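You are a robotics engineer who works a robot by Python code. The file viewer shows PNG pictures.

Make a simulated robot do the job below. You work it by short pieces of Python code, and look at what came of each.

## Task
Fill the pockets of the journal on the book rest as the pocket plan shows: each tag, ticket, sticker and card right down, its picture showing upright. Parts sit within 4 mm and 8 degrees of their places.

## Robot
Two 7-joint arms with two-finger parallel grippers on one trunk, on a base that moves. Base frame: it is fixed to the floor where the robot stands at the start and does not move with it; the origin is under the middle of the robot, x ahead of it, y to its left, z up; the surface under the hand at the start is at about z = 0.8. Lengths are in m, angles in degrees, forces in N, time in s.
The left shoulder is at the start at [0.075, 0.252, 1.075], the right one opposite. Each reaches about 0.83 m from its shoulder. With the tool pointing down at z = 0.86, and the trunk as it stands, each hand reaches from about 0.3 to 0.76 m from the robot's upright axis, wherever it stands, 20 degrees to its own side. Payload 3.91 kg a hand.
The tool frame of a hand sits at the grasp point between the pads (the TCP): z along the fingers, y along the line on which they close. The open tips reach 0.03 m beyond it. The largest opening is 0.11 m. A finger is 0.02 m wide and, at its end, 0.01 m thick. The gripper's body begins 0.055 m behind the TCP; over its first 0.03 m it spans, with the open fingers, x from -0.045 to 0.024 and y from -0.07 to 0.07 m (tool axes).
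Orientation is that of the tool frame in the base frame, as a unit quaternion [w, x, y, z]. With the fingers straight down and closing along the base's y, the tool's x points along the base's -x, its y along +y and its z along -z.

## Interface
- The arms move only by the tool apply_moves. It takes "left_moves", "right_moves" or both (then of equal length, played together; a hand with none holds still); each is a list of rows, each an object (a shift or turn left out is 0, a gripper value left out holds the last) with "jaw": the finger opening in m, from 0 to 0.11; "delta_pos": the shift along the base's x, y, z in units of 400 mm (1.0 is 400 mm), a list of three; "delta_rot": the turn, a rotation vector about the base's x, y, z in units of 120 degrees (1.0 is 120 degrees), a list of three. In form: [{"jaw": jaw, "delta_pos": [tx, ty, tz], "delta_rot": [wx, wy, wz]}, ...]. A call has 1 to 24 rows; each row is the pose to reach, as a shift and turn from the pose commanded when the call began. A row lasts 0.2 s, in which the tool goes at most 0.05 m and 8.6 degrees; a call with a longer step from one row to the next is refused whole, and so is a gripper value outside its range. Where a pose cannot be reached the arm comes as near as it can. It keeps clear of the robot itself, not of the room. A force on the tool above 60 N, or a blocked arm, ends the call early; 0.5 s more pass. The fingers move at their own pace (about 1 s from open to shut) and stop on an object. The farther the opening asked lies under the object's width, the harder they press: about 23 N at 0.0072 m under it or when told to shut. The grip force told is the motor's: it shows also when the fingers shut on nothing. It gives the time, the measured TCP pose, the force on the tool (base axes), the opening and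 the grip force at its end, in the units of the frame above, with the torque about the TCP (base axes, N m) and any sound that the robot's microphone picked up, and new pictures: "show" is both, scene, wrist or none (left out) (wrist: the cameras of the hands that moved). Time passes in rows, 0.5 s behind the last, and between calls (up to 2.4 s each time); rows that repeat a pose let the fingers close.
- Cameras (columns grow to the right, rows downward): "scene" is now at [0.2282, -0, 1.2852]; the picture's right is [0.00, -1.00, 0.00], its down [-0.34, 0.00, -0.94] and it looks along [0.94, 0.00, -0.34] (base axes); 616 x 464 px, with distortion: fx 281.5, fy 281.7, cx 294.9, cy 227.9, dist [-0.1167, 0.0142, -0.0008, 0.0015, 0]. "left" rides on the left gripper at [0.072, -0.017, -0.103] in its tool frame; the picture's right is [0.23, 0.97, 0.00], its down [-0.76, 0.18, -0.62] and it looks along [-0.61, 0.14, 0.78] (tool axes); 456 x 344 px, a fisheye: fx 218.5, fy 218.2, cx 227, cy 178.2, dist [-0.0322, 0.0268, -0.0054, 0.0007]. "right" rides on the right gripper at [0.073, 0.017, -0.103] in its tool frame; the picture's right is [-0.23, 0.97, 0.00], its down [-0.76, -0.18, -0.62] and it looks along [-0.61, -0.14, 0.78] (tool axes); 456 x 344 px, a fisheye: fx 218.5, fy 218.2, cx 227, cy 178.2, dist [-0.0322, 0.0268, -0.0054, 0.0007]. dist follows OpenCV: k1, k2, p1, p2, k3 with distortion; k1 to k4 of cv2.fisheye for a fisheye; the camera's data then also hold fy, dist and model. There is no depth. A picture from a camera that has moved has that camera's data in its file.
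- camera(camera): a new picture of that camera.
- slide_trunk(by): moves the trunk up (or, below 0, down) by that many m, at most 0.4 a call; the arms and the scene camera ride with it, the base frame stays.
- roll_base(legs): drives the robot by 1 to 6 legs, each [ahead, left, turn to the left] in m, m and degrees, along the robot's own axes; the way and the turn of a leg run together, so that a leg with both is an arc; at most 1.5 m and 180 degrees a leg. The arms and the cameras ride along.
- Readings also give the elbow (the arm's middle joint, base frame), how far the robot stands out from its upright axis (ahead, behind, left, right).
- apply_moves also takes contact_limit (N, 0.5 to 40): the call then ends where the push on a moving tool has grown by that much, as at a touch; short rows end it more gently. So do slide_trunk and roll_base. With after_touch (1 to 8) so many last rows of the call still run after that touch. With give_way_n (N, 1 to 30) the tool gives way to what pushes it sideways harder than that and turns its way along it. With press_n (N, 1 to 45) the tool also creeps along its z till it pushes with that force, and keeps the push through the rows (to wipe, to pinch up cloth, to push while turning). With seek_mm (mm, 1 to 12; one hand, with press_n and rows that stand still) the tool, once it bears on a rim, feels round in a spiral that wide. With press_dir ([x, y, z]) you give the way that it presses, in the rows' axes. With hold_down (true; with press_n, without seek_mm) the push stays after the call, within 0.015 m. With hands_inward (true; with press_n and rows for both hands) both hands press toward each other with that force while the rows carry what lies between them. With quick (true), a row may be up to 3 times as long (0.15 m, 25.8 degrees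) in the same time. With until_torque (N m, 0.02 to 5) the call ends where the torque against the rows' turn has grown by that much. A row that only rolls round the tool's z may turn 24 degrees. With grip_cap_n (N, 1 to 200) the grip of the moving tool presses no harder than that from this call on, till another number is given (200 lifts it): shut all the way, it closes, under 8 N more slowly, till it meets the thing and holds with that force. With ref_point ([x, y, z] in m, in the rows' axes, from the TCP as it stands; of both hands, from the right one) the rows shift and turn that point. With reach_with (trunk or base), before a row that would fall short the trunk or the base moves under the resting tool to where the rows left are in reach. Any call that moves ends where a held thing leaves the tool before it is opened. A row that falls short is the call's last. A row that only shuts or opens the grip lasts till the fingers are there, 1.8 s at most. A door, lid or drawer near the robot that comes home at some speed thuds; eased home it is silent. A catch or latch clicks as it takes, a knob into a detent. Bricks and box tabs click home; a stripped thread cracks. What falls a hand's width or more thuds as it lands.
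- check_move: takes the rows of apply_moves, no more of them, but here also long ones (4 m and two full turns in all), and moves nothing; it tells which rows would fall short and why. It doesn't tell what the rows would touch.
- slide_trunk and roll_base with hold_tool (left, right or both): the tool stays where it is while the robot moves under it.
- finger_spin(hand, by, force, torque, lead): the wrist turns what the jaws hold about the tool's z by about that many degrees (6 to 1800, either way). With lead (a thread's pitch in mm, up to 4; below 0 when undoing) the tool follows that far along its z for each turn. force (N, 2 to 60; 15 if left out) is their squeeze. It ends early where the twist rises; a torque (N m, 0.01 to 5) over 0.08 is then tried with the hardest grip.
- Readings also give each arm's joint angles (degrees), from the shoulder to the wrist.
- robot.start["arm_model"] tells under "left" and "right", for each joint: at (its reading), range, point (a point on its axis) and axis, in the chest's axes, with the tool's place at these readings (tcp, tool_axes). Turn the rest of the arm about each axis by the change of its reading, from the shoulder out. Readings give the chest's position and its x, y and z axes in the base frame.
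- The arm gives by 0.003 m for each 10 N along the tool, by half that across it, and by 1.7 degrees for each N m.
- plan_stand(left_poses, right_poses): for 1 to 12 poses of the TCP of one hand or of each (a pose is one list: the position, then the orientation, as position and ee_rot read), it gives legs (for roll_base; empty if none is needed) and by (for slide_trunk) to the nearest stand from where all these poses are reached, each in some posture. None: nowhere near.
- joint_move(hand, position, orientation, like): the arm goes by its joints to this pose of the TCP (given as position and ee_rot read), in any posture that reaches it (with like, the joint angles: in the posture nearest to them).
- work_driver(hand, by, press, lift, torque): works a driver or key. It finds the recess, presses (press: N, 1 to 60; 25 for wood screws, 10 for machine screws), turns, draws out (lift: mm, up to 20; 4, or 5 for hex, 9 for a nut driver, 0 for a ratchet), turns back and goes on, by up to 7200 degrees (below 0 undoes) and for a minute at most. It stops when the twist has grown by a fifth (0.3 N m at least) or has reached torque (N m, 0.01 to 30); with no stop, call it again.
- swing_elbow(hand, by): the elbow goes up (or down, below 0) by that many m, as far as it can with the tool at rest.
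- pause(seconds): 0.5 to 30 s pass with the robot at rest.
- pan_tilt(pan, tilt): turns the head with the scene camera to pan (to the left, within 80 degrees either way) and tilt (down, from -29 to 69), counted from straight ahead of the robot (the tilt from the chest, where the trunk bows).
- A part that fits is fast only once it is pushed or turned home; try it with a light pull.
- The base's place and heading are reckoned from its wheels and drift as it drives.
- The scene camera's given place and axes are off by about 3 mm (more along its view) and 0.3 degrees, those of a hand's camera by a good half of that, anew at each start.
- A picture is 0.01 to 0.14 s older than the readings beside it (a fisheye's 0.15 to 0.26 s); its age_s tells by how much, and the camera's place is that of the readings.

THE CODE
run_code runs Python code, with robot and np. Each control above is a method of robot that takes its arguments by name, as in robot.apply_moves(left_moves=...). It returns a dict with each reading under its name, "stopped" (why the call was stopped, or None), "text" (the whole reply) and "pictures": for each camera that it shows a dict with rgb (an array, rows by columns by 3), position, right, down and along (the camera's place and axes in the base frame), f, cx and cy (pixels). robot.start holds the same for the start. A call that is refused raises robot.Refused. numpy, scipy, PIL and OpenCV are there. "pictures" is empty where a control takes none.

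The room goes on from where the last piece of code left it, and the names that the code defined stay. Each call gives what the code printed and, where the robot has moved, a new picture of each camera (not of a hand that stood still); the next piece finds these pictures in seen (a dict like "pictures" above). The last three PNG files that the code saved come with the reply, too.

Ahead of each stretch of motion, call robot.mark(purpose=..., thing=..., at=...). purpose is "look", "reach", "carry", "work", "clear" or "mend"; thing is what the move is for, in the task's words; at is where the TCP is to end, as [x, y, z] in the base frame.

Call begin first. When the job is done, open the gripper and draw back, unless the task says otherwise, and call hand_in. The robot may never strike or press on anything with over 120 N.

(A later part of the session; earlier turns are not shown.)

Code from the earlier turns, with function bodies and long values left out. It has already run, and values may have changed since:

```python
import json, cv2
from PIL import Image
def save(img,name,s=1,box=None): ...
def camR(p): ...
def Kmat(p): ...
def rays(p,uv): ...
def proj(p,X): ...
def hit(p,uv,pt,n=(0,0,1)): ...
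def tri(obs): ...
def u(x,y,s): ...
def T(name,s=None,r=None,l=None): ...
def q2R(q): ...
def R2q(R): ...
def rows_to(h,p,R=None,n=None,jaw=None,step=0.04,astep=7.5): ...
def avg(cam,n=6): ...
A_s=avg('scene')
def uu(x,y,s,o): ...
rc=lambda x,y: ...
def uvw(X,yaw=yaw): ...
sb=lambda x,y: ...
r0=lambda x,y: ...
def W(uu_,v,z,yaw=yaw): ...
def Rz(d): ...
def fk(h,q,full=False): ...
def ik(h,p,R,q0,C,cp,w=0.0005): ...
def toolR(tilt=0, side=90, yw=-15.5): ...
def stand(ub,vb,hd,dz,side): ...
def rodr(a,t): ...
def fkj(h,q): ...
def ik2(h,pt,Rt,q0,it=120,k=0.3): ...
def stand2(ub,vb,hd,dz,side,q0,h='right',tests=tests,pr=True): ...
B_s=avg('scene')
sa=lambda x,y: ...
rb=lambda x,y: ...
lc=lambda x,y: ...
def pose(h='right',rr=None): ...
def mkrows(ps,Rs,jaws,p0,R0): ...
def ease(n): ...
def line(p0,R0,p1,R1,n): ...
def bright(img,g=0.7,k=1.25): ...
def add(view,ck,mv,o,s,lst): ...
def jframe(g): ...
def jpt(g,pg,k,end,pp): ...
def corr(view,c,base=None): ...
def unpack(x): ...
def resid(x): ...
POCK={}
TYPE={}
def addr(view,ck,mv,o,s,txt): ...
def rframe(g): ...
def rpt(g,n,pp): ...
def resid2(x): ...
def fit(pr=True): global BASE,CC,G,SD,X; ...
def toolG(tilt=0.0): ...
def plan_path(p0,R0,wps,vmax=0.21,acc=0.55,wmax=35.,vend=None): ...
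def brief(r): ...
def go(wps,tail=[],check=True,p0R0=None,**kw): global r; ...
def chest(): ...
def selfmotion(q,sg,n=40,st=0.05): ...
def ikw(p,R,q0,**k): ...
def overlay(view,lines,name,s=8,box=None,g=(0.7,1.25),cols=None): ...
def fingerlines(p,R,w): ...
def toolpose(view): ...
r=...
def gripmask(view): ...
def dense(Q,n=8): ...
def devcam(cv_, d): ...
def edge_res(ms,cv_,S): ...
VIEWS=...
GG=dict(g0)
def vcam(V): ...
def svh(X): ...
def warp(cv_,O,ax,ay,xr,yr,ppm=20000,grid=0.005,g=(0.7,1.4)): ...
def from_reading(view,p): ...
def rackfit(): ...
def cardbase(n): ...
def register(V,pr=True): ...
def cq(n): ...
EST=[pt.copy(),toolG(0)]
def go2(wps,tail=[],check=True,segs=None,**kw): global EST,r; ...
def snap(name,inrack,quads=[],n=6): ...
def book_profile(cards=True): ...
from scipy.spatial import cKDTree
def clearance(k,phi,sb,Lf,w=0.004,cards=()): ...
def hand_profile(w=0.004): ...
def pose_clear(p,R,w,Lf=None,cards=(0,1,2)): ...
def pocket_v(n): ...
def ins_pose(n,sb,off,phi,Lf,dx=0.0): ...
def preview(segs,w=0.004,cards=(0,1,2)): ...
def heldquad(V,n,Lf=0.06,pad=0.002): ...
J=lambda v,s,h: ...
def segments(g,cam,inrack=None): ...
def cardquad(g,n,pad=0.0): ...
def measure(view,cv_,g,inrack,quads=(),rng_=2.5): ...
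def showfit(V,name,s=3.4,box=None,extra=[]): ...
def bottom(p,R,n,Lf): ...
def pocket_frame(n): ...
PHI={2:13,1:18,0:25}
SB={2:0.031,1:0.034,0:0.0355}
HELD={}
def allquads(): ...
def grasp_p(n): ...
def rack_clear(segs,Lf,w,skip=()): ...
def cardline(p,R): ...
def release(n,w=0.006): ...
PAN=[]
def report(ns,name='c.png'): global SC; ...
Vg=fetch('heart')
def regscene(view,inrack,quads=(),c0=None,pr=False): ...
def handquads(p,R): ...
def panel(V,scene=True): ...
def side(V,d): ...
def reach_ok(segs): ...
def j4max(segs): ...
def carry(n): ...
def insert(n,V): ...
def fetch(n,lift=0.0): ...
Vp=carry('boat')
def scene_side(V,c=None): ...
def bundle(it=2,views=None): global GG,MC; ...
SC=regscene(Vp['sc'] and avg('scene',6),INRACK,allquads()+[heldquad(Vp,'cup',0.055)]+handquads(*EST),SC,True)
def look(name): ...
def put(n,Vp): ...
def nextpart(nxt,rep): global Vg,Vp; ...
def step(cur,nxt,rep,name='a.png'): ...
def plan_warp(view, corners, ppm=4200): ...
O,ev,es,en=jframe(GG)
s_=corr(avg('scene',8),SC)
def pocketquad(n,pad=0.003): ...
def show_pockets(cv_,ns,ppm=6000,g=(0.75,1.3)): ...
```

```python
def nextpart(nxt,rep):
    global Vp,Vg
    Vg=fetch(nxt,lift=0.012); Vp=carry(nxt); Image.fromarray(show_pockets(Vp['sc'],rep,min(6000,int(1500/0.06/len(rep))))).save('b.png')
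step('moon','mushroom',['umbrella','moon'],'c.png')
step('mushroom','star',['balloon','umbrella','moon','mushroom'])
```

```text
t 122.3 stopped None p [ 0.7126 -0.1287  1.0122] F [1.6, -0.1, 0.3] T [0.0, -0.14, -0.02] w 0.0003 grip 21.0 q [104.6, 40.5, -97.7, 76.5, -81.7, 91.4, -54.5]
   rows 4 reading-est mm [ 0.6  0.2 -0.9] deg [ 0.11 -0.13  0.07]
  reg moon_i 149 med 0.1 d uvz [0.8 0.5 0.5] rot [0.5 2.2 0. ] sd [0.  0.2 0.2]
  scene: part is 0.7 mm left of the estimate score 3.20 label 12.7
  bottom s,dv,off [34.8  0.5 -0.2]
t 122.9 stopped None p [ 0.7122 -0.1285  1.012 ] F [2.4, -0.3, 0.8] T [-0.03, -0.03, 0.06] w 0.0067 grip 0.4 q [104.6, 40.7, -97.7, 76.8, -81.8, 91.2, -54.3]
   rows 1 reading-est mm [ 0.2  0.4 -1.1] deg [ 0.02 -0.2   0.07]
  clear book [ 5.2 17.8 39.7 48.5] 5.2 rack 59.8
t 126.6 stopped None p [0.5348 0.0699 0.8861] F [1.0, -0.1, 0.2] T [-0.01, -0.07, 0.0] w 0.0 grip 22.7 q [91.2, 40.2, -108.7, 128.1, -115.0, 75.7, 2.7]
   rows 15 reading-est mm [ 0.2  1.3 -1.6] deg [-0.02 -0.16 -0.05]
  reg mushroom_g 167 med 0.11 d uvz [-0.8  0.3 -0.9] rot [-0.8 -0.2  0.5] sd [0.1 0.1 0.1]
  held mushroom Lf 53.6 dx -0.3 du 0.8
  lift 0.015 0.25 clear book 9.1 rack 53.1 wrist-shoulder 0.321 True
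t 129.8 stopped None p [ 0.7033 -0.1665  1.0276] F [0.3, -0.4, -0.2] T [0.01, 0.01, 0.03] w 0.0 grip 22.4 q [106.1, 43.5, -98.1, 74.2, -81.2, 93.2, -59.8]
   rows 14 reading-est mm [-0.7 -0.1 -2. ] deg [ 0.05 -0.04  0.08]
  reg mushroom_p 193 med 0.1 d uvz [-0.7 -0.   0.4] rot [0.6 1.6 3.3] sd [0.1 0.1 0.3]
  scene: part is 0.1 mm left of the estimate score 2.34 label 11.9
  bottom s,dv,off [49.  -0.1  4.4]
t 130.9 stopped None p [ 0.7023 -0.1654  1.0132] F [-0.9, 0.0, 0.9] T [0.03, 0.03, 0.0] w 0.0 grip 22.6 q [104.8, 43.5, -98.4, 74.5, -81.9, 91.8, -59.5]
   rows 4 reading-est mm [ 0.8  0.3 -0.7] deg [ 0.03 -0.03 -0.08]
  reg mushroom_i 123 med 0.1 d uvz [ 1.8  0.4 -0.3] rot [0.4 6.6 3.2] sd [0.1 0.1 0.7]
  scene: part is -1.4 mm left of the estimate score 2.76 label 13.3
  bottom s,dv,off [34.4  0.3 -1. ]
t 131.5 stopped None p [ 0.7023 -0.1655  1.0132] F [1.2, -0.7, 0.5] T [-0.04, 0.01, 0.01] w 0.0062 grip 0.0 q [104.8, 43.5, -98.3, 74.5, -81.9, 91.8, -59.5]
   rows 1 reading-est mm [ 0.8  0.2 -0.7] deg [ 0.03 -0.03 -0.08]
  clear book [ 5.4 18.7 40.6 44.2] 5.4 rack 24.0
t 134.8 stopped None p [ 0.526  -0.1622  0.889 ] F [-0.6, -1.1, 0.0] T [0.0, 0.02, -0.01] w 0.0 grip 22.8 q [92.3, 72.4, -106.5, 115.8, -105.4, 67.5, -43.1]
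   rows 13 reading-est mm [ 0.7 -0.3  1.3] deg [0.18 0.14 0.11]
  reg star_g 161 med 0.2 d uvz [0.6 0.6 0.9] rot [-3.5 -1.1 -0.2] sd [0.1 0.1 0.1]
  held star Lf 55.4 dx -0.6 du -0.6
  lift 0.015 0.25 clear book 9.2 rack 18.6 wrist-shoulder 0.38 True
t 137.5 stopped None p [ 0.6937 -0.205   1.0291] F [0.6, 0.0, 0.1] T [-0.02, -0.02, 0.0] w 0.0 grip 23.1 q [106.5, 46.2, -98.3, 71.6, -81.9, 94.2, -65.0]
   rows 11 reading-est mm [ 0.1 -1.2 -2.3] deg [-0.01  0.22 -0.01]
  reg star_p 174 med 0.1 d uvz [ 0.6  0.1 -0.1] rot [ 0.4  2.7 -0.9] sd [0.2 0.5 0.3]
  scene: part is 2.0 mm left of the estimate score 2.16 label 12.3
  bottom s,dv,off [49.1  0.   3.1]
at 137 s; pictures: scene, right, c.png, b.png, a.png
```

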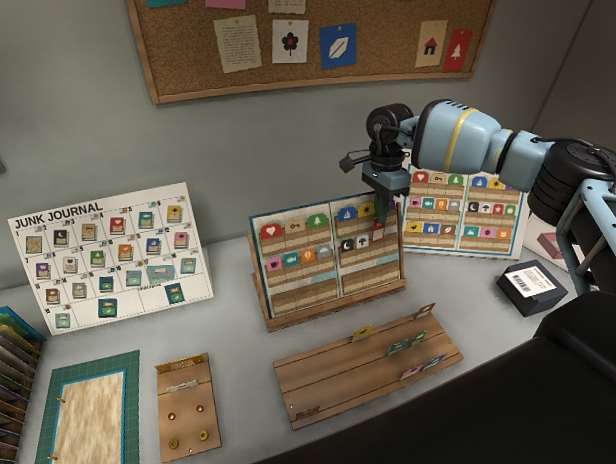

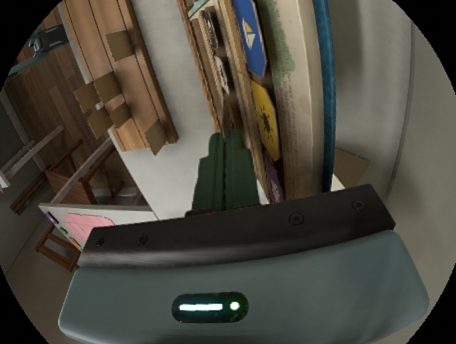

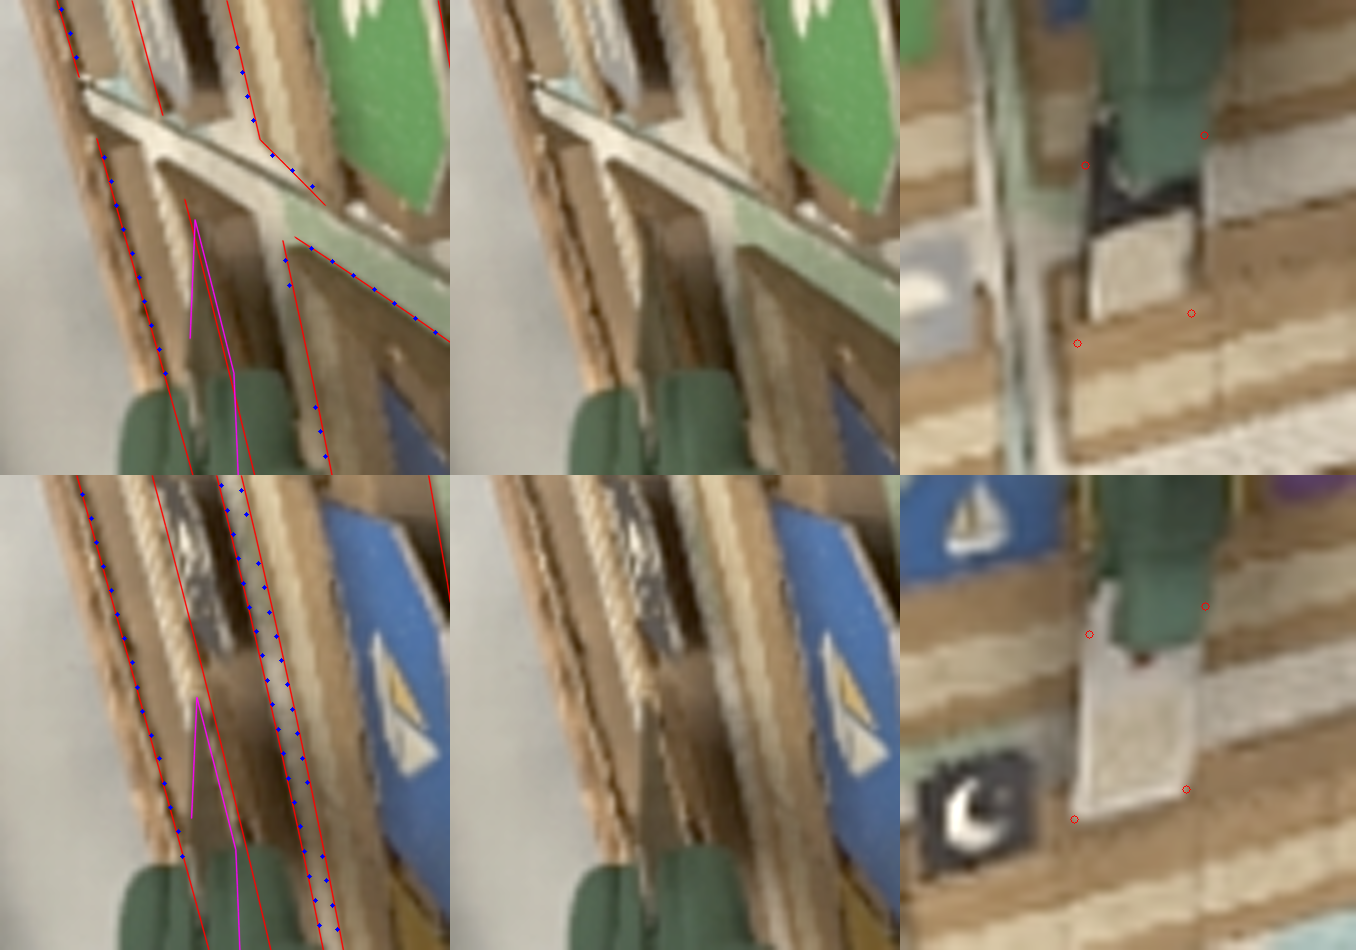

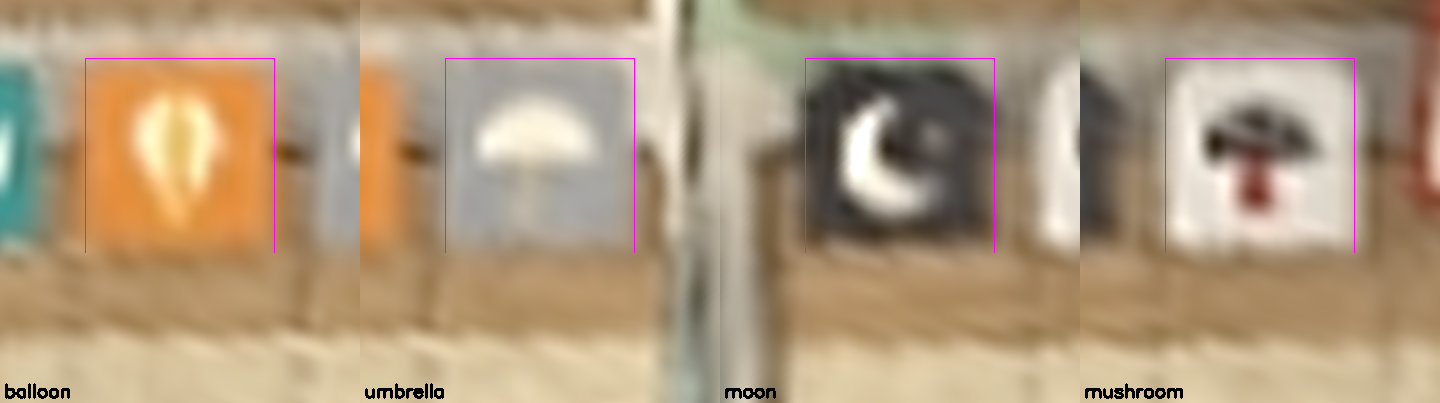

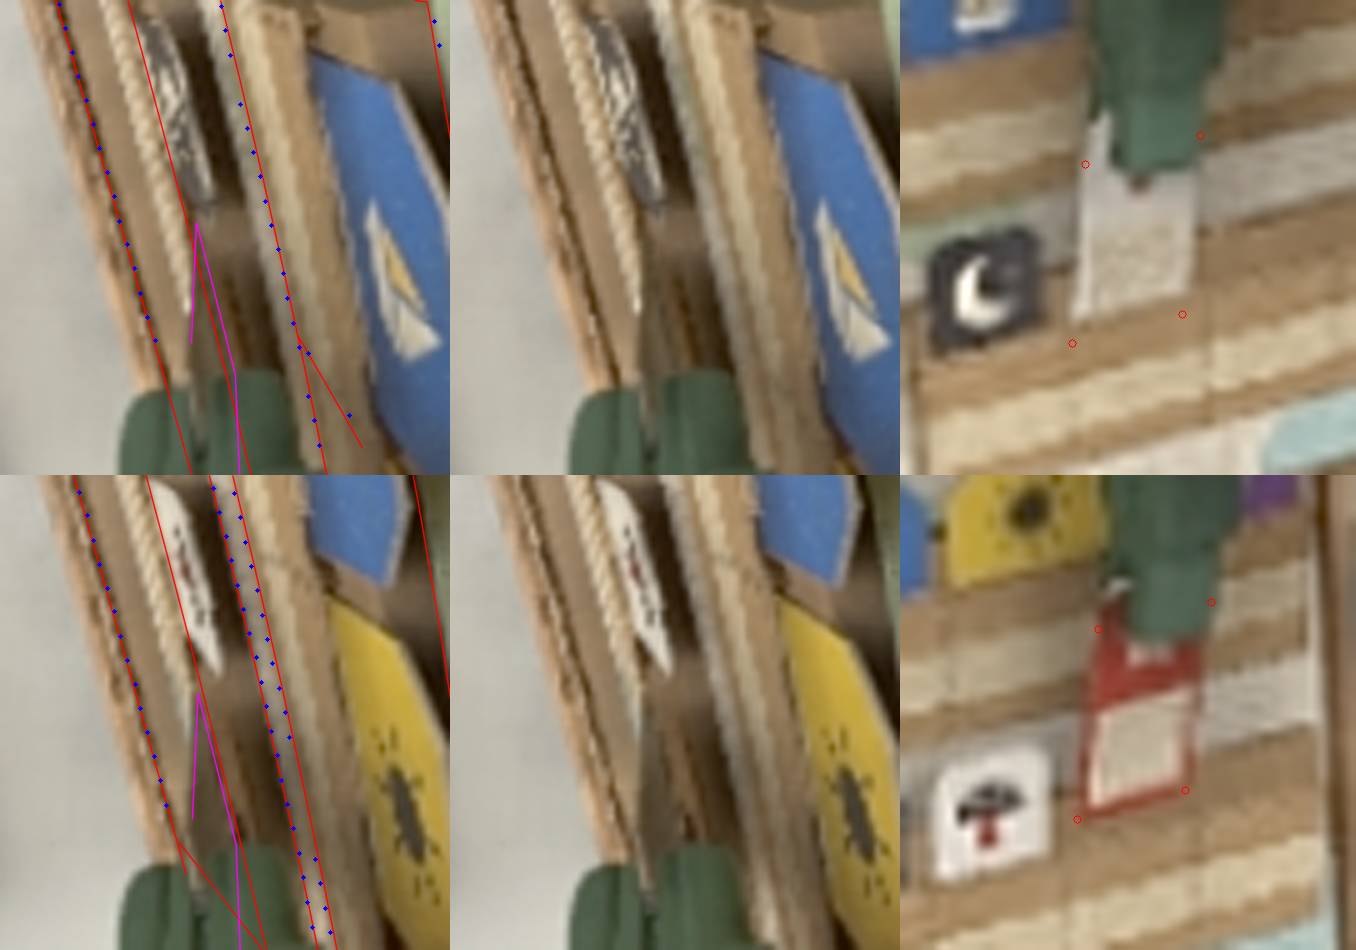

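```python
SB[1]=0.0345; SB[0]=0.0365
step('star','apple',['mushroom','star'],'c.png')
step('apple','bird',['moon','mushroom','star','apple'])
```

```text
t 138.6 stopped None p [ 0.6904 -0.2031  1.0154] F [0.2, 0.1, 1.8] T [-0.03, -0.03, 0.02] w 0.0 grip 22.9 q [105.1, 46.6, -98.5, 72.4, -82.6, 92.5, -64.6]
   rows 4 reading-est mm [-0.9  0.  -0.7] deg [-0.04  0.07 -0.17]
  reg star_i 144 med 0.1 d uvz [ 1.2 -0.9  0.1] rot [ 0.5  5.3 -0.8] sd [0.1 0.4 0.2]
  scene: part is -2.1 mm left of the estimate score 2.68 label 11.5
  bottom s,dv,off [35.  -1.  -0.5]
t 139.2 stopped None p [ 0.6924 -0.2039  1.0156] F [0.8, -0.8, -0.6] T [-0.02, -0.06, 0.05] w 0.0063 grip 0.5 q [105.1, 46.5, -98.5, 72.4, -82.6, 92.4, -64.5]
   rows 1 reading-est mm [ 1.1 -0.8 -0.5] deg [-0.14 -0.   -0.16]
  clear book [ 5.7 18.5 41.2 51. ] 5.7 rack 24.0
t 142.7 stopped None p [ 0.4714 -0.1478  0.888 ] F [0.4, 0.4, 0.1] T [-0.01, -0.01, -0.07] w 0.0001 grip 22.9 q [90.3, 80.0, -107.5, 126.3, -111.0, 67.4, -39.3]
   rows 14 reading-est mm [-1.3 -1.   0.3] deg [0.09 0.07 0.11]
  reg apple_g 92 med 0.1 d uvz [-0.1 -1.5  1. ] rot [-0.4 -0.4 -0.3] sd [0.1 0.2 0.1]
  held apple Lf 55.5 dx 1.5 du 0.1
  lift 0.015 0.25 clear book 9.2 rack 19.0 wrist-shoulder 0.33 True
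t 145.6 stopped None p [ 0.6833 -0.2424  1.0292] F [0.0, 0.1, -0.1] T [0.0, 0.04, -0.01] w 0.0001 grip 22.9 q [105.2, 48.5, -96.8, 67.6, -83.3, 95.0, -71.1]
   rows 12 reading-est mm [ 1.   0.9 -2.3] deg [0.3  0.01 0.05]
  reg apple_p 164 med 0.11 d uvz [ 0.2  1.1 -1.2] rot [1.7 1.  1.3] sd [0.2 0.5 0.3]
  scene: part is -1.3 mm left of the estimate score 2.42 label 13.3
  bottom s,dv,off [48.   1.2  3. ]
t 146.8 stopped None p [ 0.6805 -0.2435  1.016 ] F [1.3, -0.5, -0.4] T [-0.01, -0.03, -0.05] w 0.0001 grip 23.1 q [103.8, 48.9, -96.9, 68.6, -83.8, 93.4, -70.7]
   rows 4 reading-est mm [ 0.5 -0.9 -0.3] deg [ 0.21 -0.06  0.06]
  reg apple_i 143 med 0.1 d uvz [ 0.9  0.3 -0.1] rot [ 1.4  4.2 -0.4] sd [0.1 0.3 0.2]
  scene: part is -2.2 mm left of the estimate score 2.07 label 10.5
  bottom s,dv,off [34.8  0.3 -0.3]
t 147.3 stopped None p [ 0.6803 -0.2434  1.0158] F [-0.4, -0.4, 0.3] T [-0.01, 0.0, 0.03] w 0.0062 grip 0.1 q [103.8, 49.0, -96.9, 68.6, -83.8, 93.3, -70.6]
   rows 1 reading-est mm [ 0.3 -0.8 -0.5] deg [ 0.21 -0.06  0.06]
  clear book [ 5.8 18.6 40.  46.3] 5.8 rack 59.8
t 150.7 stopped None p [ 0.5564 -0.0554  0.8909] F [-0.8, 0.1, 0.2] T [0.01, 0.02, 0.0] w 0.0001 grip 23.1 q [92.3, 57.9, -105.9, 120.9, -108.9, 71.5, -23.0]
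   rows 14 reading-est mm [ 0.1 -1.2 -0.6] deg [ 0.25  0.05 -0.05]
  reg bird_g 182 med 0.1 d uvz [ 0.7 -1.4 -0.2] rot [-0.3  0.1  1. ] sd [0.1 0.1 0.1]
  held bird Lf 58.1 dx 1.4 du -0.7
  lift 0.015 0.25 clear book 11.7 rack 56.2 wrist-shoulder 0.355 True
t 153.4 stopped None p [0.7188 0.0435 0.9686] F [0.4, -0.9, 0.2] T [-0.01, 0.0, 0.02] w 0.0001 grip 22.9 q [99.9, 27.4, -97.7, 89.8, -90.4, 82.1, -27.6]
   rows 11 reading-est mm [ 1.  -0.8 -1.7] deg [-0.04  0.01  0.06]
  reg bird_p 149 med 0.1 d uvz [-0.7 -0.2 -1.7] rot [-0.9  2.7  1.3] sd [0.1 0.1 0.1]
  scene: part is -0.9 mm left of the estimate score 1.54 label 19.3
  bottom s,dv,off [47.1 -0.3  3.8]
at 153 s; pictures: scene, right, c.png, b.png, a.png
```

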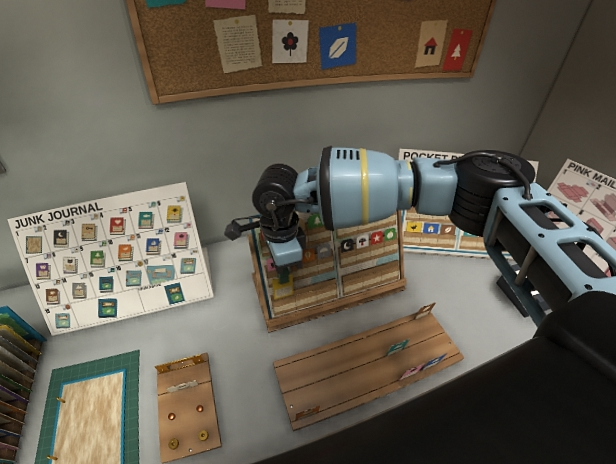

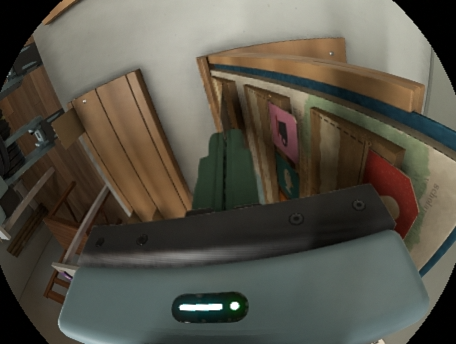

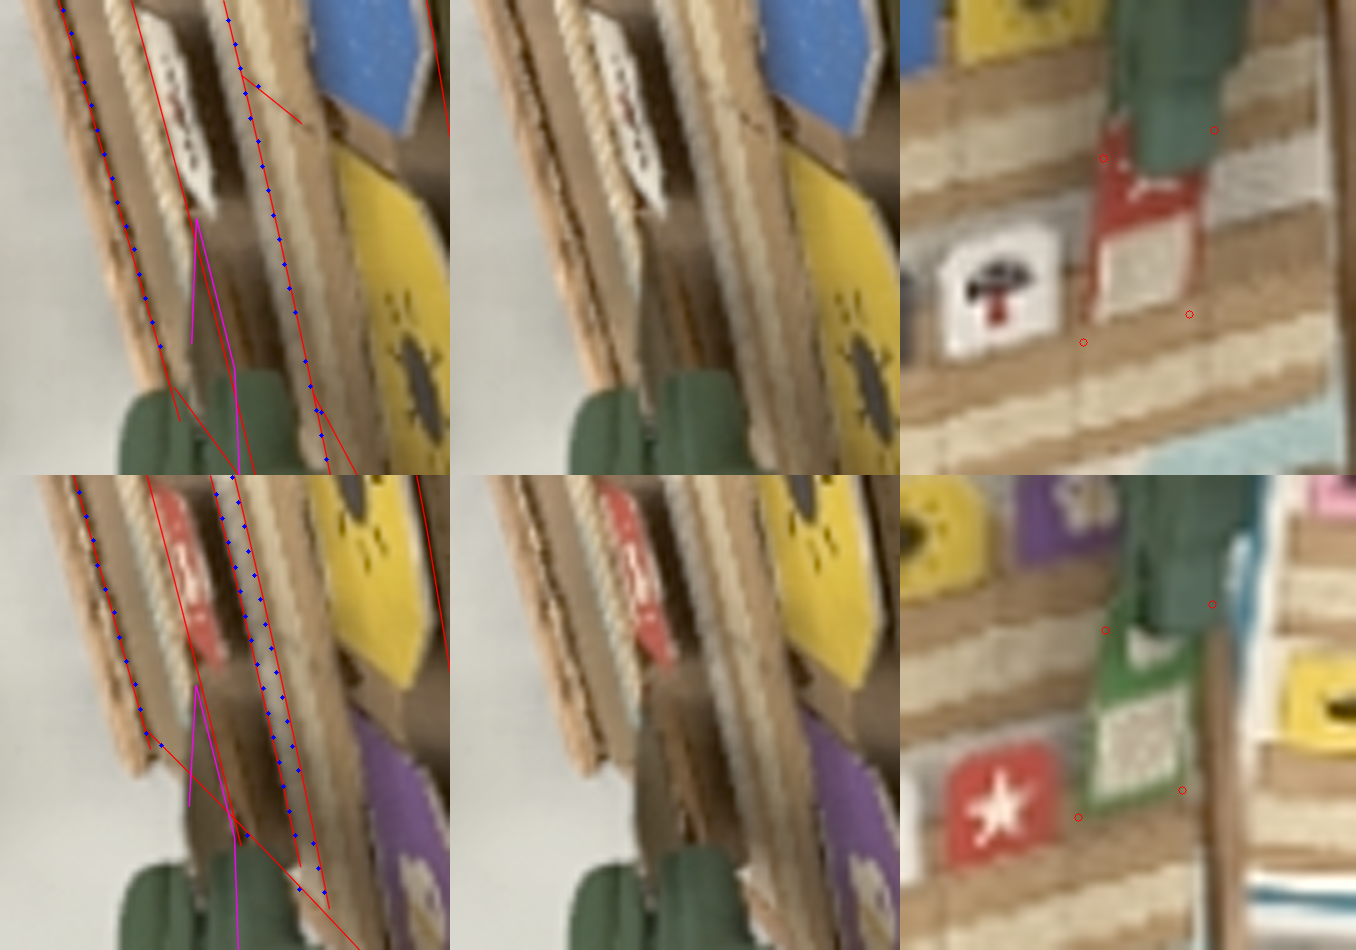

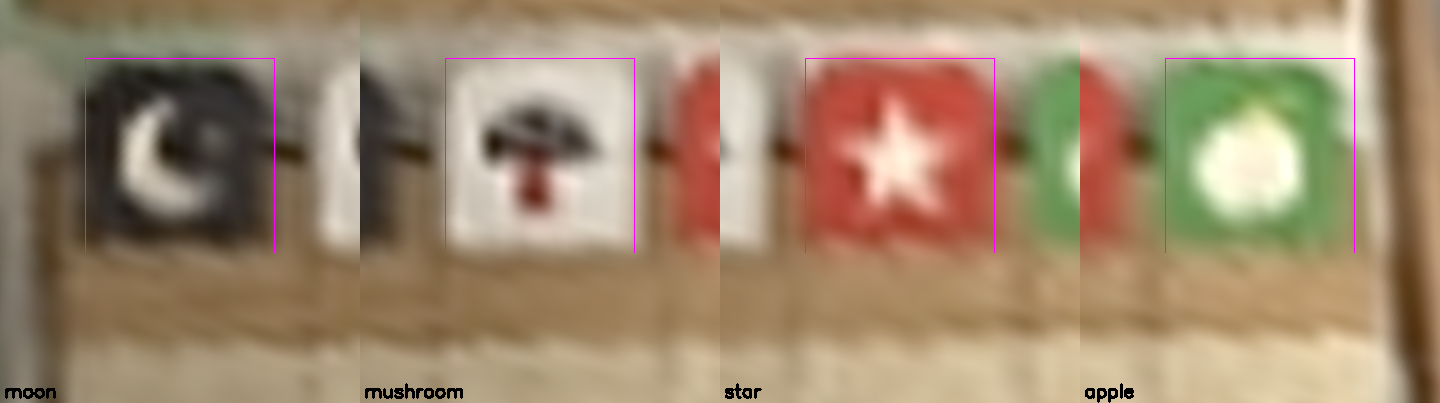

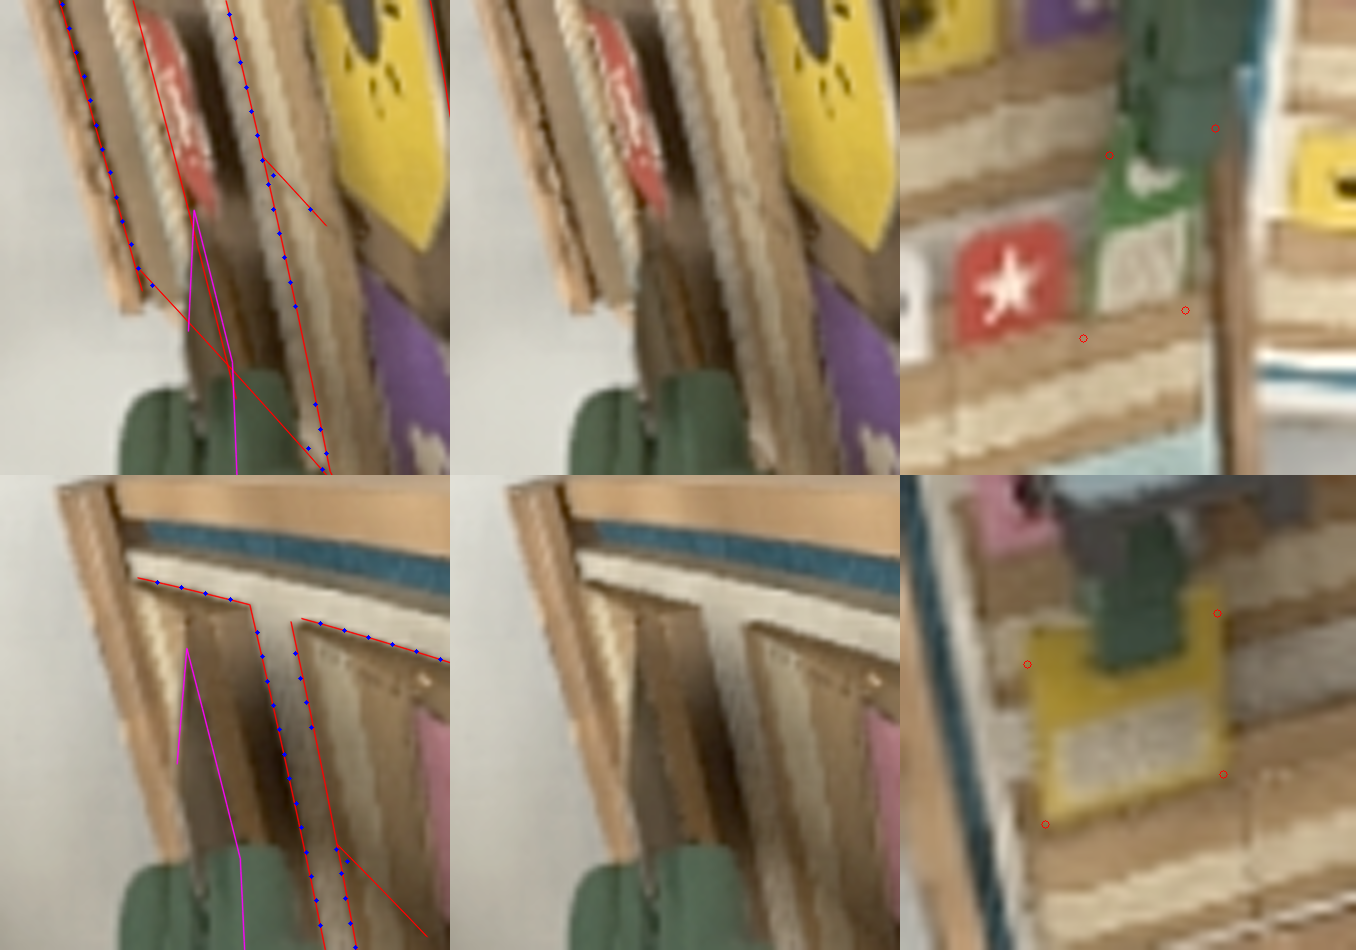

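```python
Vi=insert('bird',Vp); Image.fromarray(panel(Vi)).save('a.png')
print(pose_clear(Vi['p']+Vi['d'][:3],EST[1],0.008,cards=(1,2)))
```

```text
t 154.3 stopped None p [0.7172 0.0448 0.9573] F [0.4, -1.0, 0.2] T [-0.04, -0.14, 0.0] w 0.0001 grip 22.7 q [98.9, 27.3, -98.2, 89.7, -91.5, 81.1, -27.3]
   rows 3 reading-est mm [0.9 0.1 0.4] deg [-0.2   0.03 -0.19]
  reg bird_i 152 med 0.1 d uvz [ 1.  -0.5  1.6] rot [1.2 2.6 0.7] sd [0.1 0.1 0.2]
  scene: part is 0.3 mm left of the estimate score 1.58 label 19.3
  bottom s,dv,off [38.3 -0.4  0.1]
0.006875360078881279
at 154 s; pictures: scene, right, a.png
```

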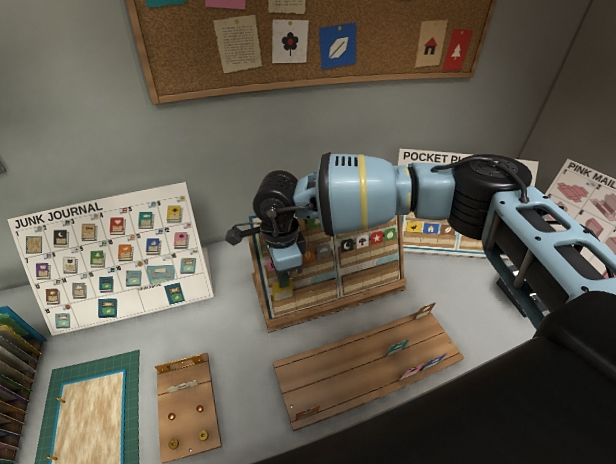

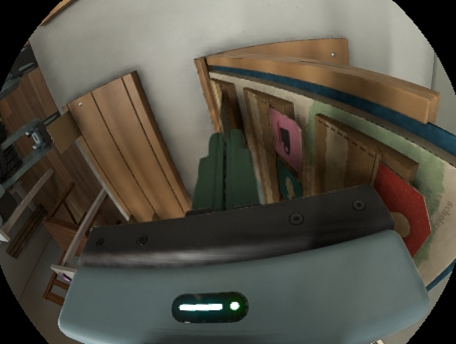

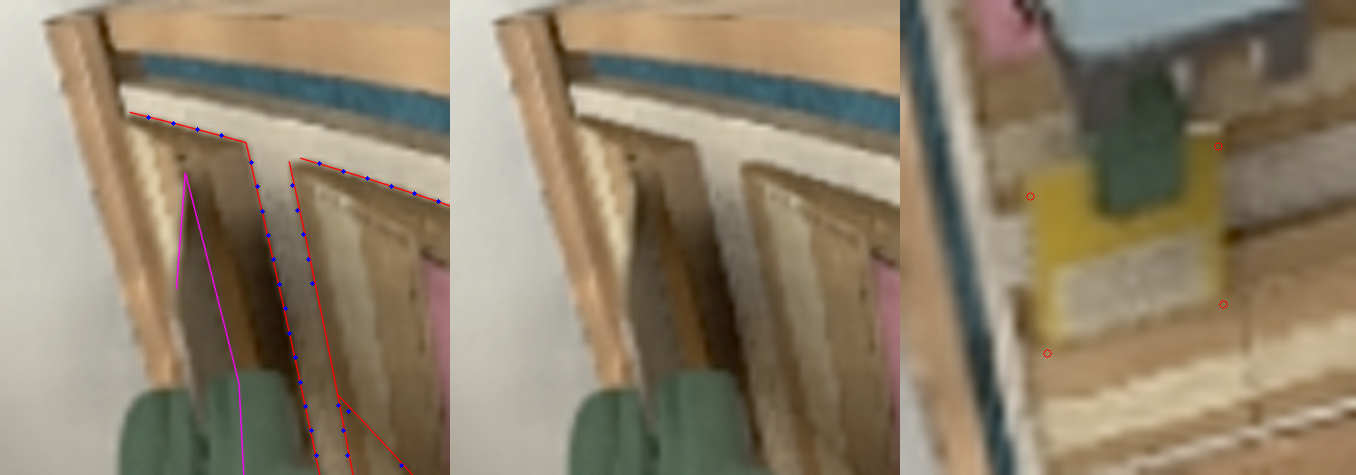

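```python
SB[0]=0.035
p2,R2=ins_pose('bird',0.0345,0.0002,PHI[0],HELD['Lf'],HELD['dx'])
go2([dict(p=p2,R=R2,v=0.02)],contact_limit=4)
assert not r['stopped'] and np.linalg.norm(r['right_contact_force'])<4
release('bird',0.009)
V=look('bird_r'); VIEWS.pop(); Image.fromarray(panel(V)).save('a.png')
```

```text
t 154.7 stopped None p [0.7169 0.0448 0.9572] F [2.0, 0.6, 3.1] T [0.02, -0.19, 0.03] w 0.0001 grip 23.0 q [98.9, 27.4, -98.3, 90.0, -91.7, 80.9, -27.2]
   rows 1 reading-est mm [ 1.3 -0.1  2.1] deg [-0.25 -0.29 -0.1 ]
t 155.5 stopped None p [0.7158 0.0451 0.9552] F [0.5, -1.1, 0.0] T [-0.01, -0.05, -0.02] w 0.0083 grip 0.3 q [98.7, 27.4, -98.2, 89.8, -91.4, 80.9, -27.4]
   rows 1 reading-est mm [0.2 0.2 0.1] deg [ 0.14  0.15 -0.11]
  reg bird_r 122 med 0.1 d uvz [-0.4 -0.3 -0.3] rot [0.2 1.5 1.2] sd [0.1 0.1 0.2]
  scene: part is 0.8 mm left of the estimate score 1.63 label 19.3
  bottom s,dv,off [34.  -0.3  0.6]
at 155 s; pictures: scene, right, a.png
```

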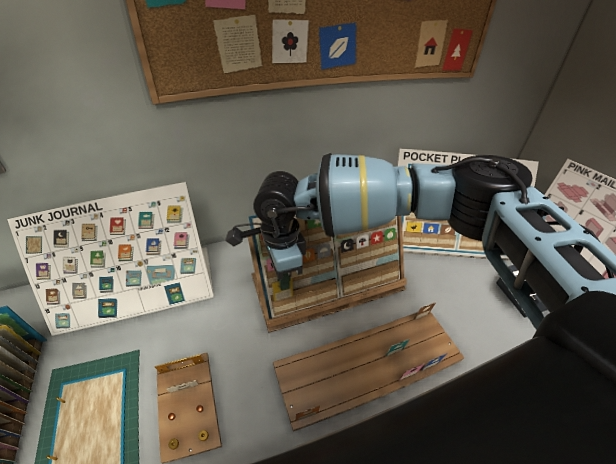

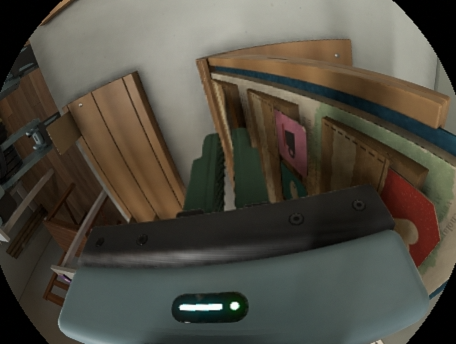

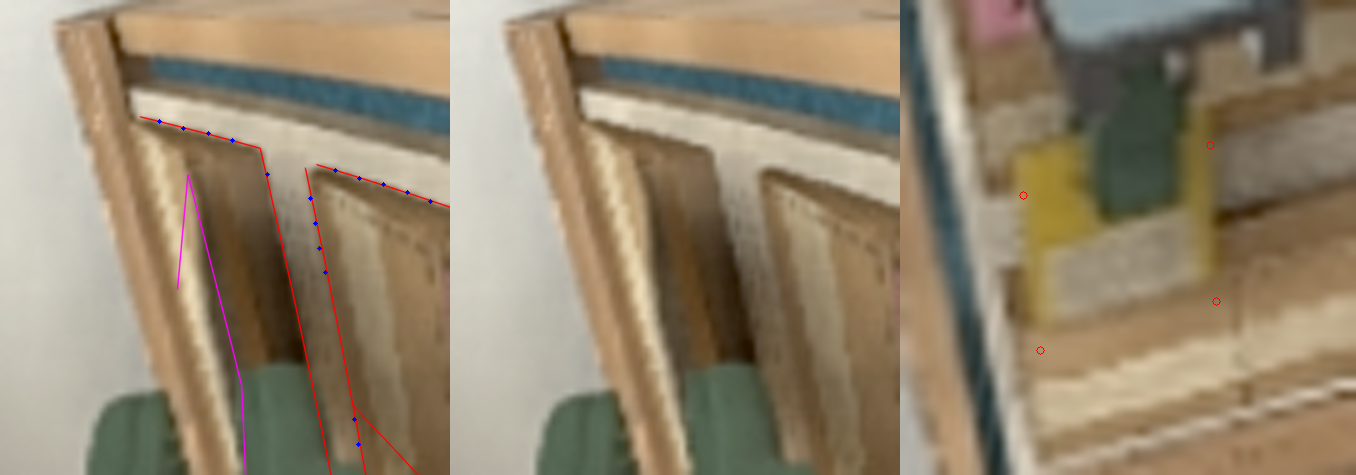

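```python
def fclear(p,R,w):
    H=hand_profile(w)[:125]; Q=svh(p+R.apply(np.c_[np.zeros(len(H)),H]))[:,[0,2]]; return cKDTree(book_profile((1,2))).query(Q)[0].min()
print([round(fclear(*EST,w)*1000,1) for w in(0.009,0.014,0.018,0.022)])
assert fclear(*EST,0.018)>0.003
up=-EST[1].apply([0,0,1])
robot.mark(purpose="clear",thing="bird card",at=[float(x) for x in EST[0]+up*0.016])
go2(None,segs=[([],[0.018]),([dict(p=EST[0]+up*0.016,R=EST[1],v=0.035)],[])])
V=look('bird_r'); VIEWS.pop(); Image.fromarray(panel(V)).save('a.png')
```

```text
[np.float64(10.0), np.float64(7.6), np.float64(5.7), np.float64(3.8)]
t 156.9 stopped None p [0.7177 0.0454 0.9715] F [0.4, -0.6, -0.7] T [-0.01, 0.02, 0.0] w 0.0183 grip 0.1 q [100.0, 27.5, -97.3, 90.1, -90.2, 82.4, -27.4]
   rows 4 reading-est mm [1.2 0.7 0.5] deg [ 0.14  0.15 -0.11]
  reg bird_r 119 med 0.1 d uvz [-0.9  0.3 -1.4] rot [-1.6 -0.8  0.5] sd [0.1 0.1 0.1]
  scene: part is 1.0 mm left of the estimate score 1.41 label 19.3
  bottom s,dv,off [47.4  0.2  5.4]
at 157 s; pictures: scene, right, a.png
```

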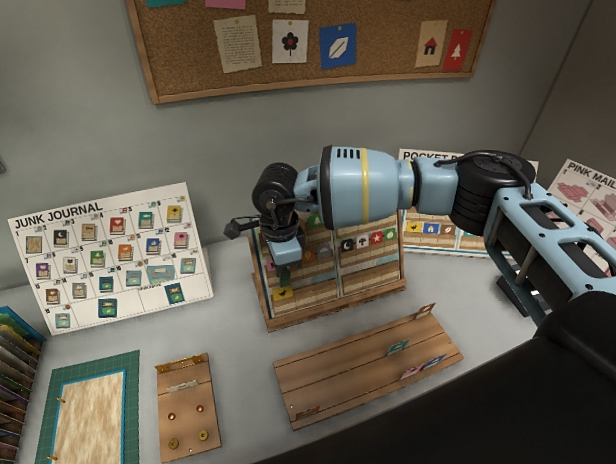

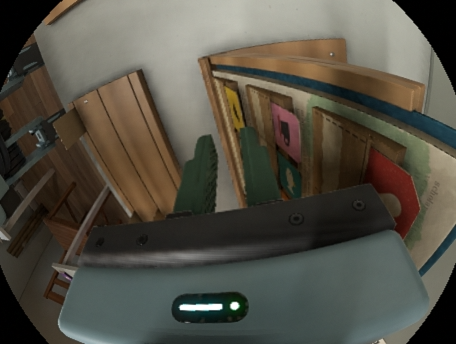

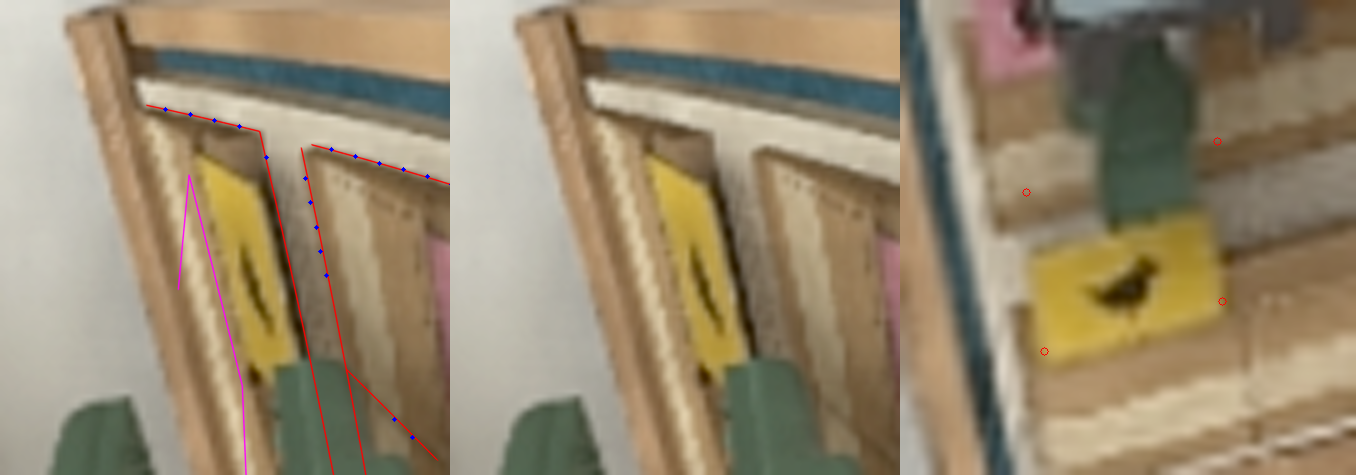

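```python
SB[0]=0.0365
def put(n,Vp):
    assert abs(Vp['b'][1])<3 and 0<Vp['b'][2]<7 and 45<Vp['b'][0]<53,Vp['b']
    Vi=insert(n,Vp); PAN.append(panel(Vi)); b=Vi['b']
    if not(not r['stopped'] and 'cut short' not in r and np.linalg.norm(r['right_contact_force'])<4 and -1.6<b[2]<1.1 and 34<b[0]<38.9 and abs(b[1])<2.0 and fclear(*EST,0.018)>0.003):
        Image.fromarray(PAN[-1]).save('a.png'); raise RuntimeError('check before letting go')
    release(n,0.018)
def nextpart(nxt,rep,lift=0.016):
    global Vp,Vg
    Vg=fetch(nxt,lift=lift); report(rep,'b.png'); Vp=carry(nxt)
nextpart('house',['bird'],0); Image.fromarray(panel(Vp)).save('c.png')
step('house','leaf',['bird','house'])
```

```text
clear book [27.7 49.6 68.6 89.6] 27.7 rack 23.8
t 160.5 stopped None p [ 0.4199 -0.1314  0.8913] F [0.7, -0.6, 0.5] T [0.0, 0.0, -0.05] w 0.0 grip 22.2 q [87.4, 87.4, -108.8, 135.6, -117.0, 66.9, -36.1]
   rows 15 reading-est mm [-0.2  0.2 -0.2] deg [ 0.07 -0.09  0.04]
  reg house_g 85 med 0.0 d uvz [-0.5 -0.1  0.2] rot [-0.5  0.1  0.4] sd [0.1 0.3 0.2]
  held house Lf 58.5 dx 0.1 du 0.5
  lift 0.04 0.7 clear book 11.8 rack 12.0 wrist-shoulder 0.288 True
t 163.7 stopped None p [ 0.7037 -0.0027  0.9713] F [0.5, 0.0, 0.2] T [-0.02, 0.0, -0.01] w 0.0 grip 22.2 q [100.5, 34.7, -97.4, 93.6, -90.7, 82.5, -31.2]
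   rows 14 reading-est mm [-0.2  1.7  0.6] deg [-0.06 -0.15  0.06]
  reg house_p 218 med 0.1 d uvz [-1.7  1.9  1.8] rot [-0.9  2.5  1.3] sd [0.1 0.1 0.1]
  scene: part is 0.6 mm left of the estimate score 2.60 label 18.1
  bottom s,dv,off [49.7  1.8  5.9]
t 165.0 stopped None p [ 0.7044 -0.0043  0.9566] F [0.1, 0.5, 0.6] T [-0.04, -0.02, 0.01] w 0.0 grip 21.7 q [99.0, 34.4, -98.7, 92.1, -91.2, 80.6, -32.1]
   rows 4 reading-est mm [ 2.  -0.3 -0.8] deg [ 0.14  0.15 -0.11]
  reg house_i 213 med 0.1 d uvz [ 0.7 -0.3 -0.8] rot [-2.4 -4.   0.7] sd [0.  0.1 0.2]
  scene: part is 0.8 mm left of the estimate score 2.50 label 18.1
  bottom s,dv,off [36.3 -0.4 -1.1]
t 165.6 stopped None p [ 0.703  -0.0045  0.9569] F [1.3, -0.5, -0.6] T [-0.01, 0.01, 0.02] w 0.0176 grip 0.3 q [99.0, 34.4, -98.7, 92.3, -91.2, 80.6, -31.9]
   rows 1 reading-est mm [ 0.6 -0.5 -0.5] deg [ 0.14  0.15 -0.11]
  clear book [11.2 16.9 36.2 52.6] 11.2 rack 86.5
t 169.5 stopped None p [ 0.5096 -0.2165  0.8906] F [-0.9, 0.4, -0.7] T [-0.02, 0.01, 0.03] w 0.0 grip 22.7 q [90.5, 78.5, -103.3, 111.6, -102.6, 66.9, -54.2]
   rows 16 reading-est mm [-0.2 -0.7 -0.9] deg [ 0.16 -0.02  0.2 ]
  reg leaf_g 142 med 0.1 d uvz [ 0.3 -0.3 -1. ] rot [ 0.  -1.7 -0.3] sd [0.1 0.1 0.1]
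  held leaf Lf 57.3 dx 0.3 du -0.3
  lift 0.015 0.25 clear book 11.4 rack 87.5 wrist-shoulder 0.398 True
t 172.4 stopped None p [ 0.6901 -0.0539  0.9704] F [-0.4, -0.3, 0.9] T [0.0, -0.04, -0.01] w 0.0 grip 22.9 q [100.2, 41.2, -98.4, 93.8, -90.6, 81.7, -37.5]
   rows 12 reading-est mm [0.7 0.7 0.9] deg [-0.01  0.17  0.22]
  reg leaf_p 235 med 0.1 d uvz [-0.1  0.5  0.1] rot [-1.2  0.1  1.6] sd [0.  0.1 0.1]
  scene: part is 0.8 mm left of the estimate score 2.66 label 17.7
  bottom s,dv,off [49.1  0.4  3.6]
at 172 s; pictures: scene, right, c.png, b.png, a.png
```

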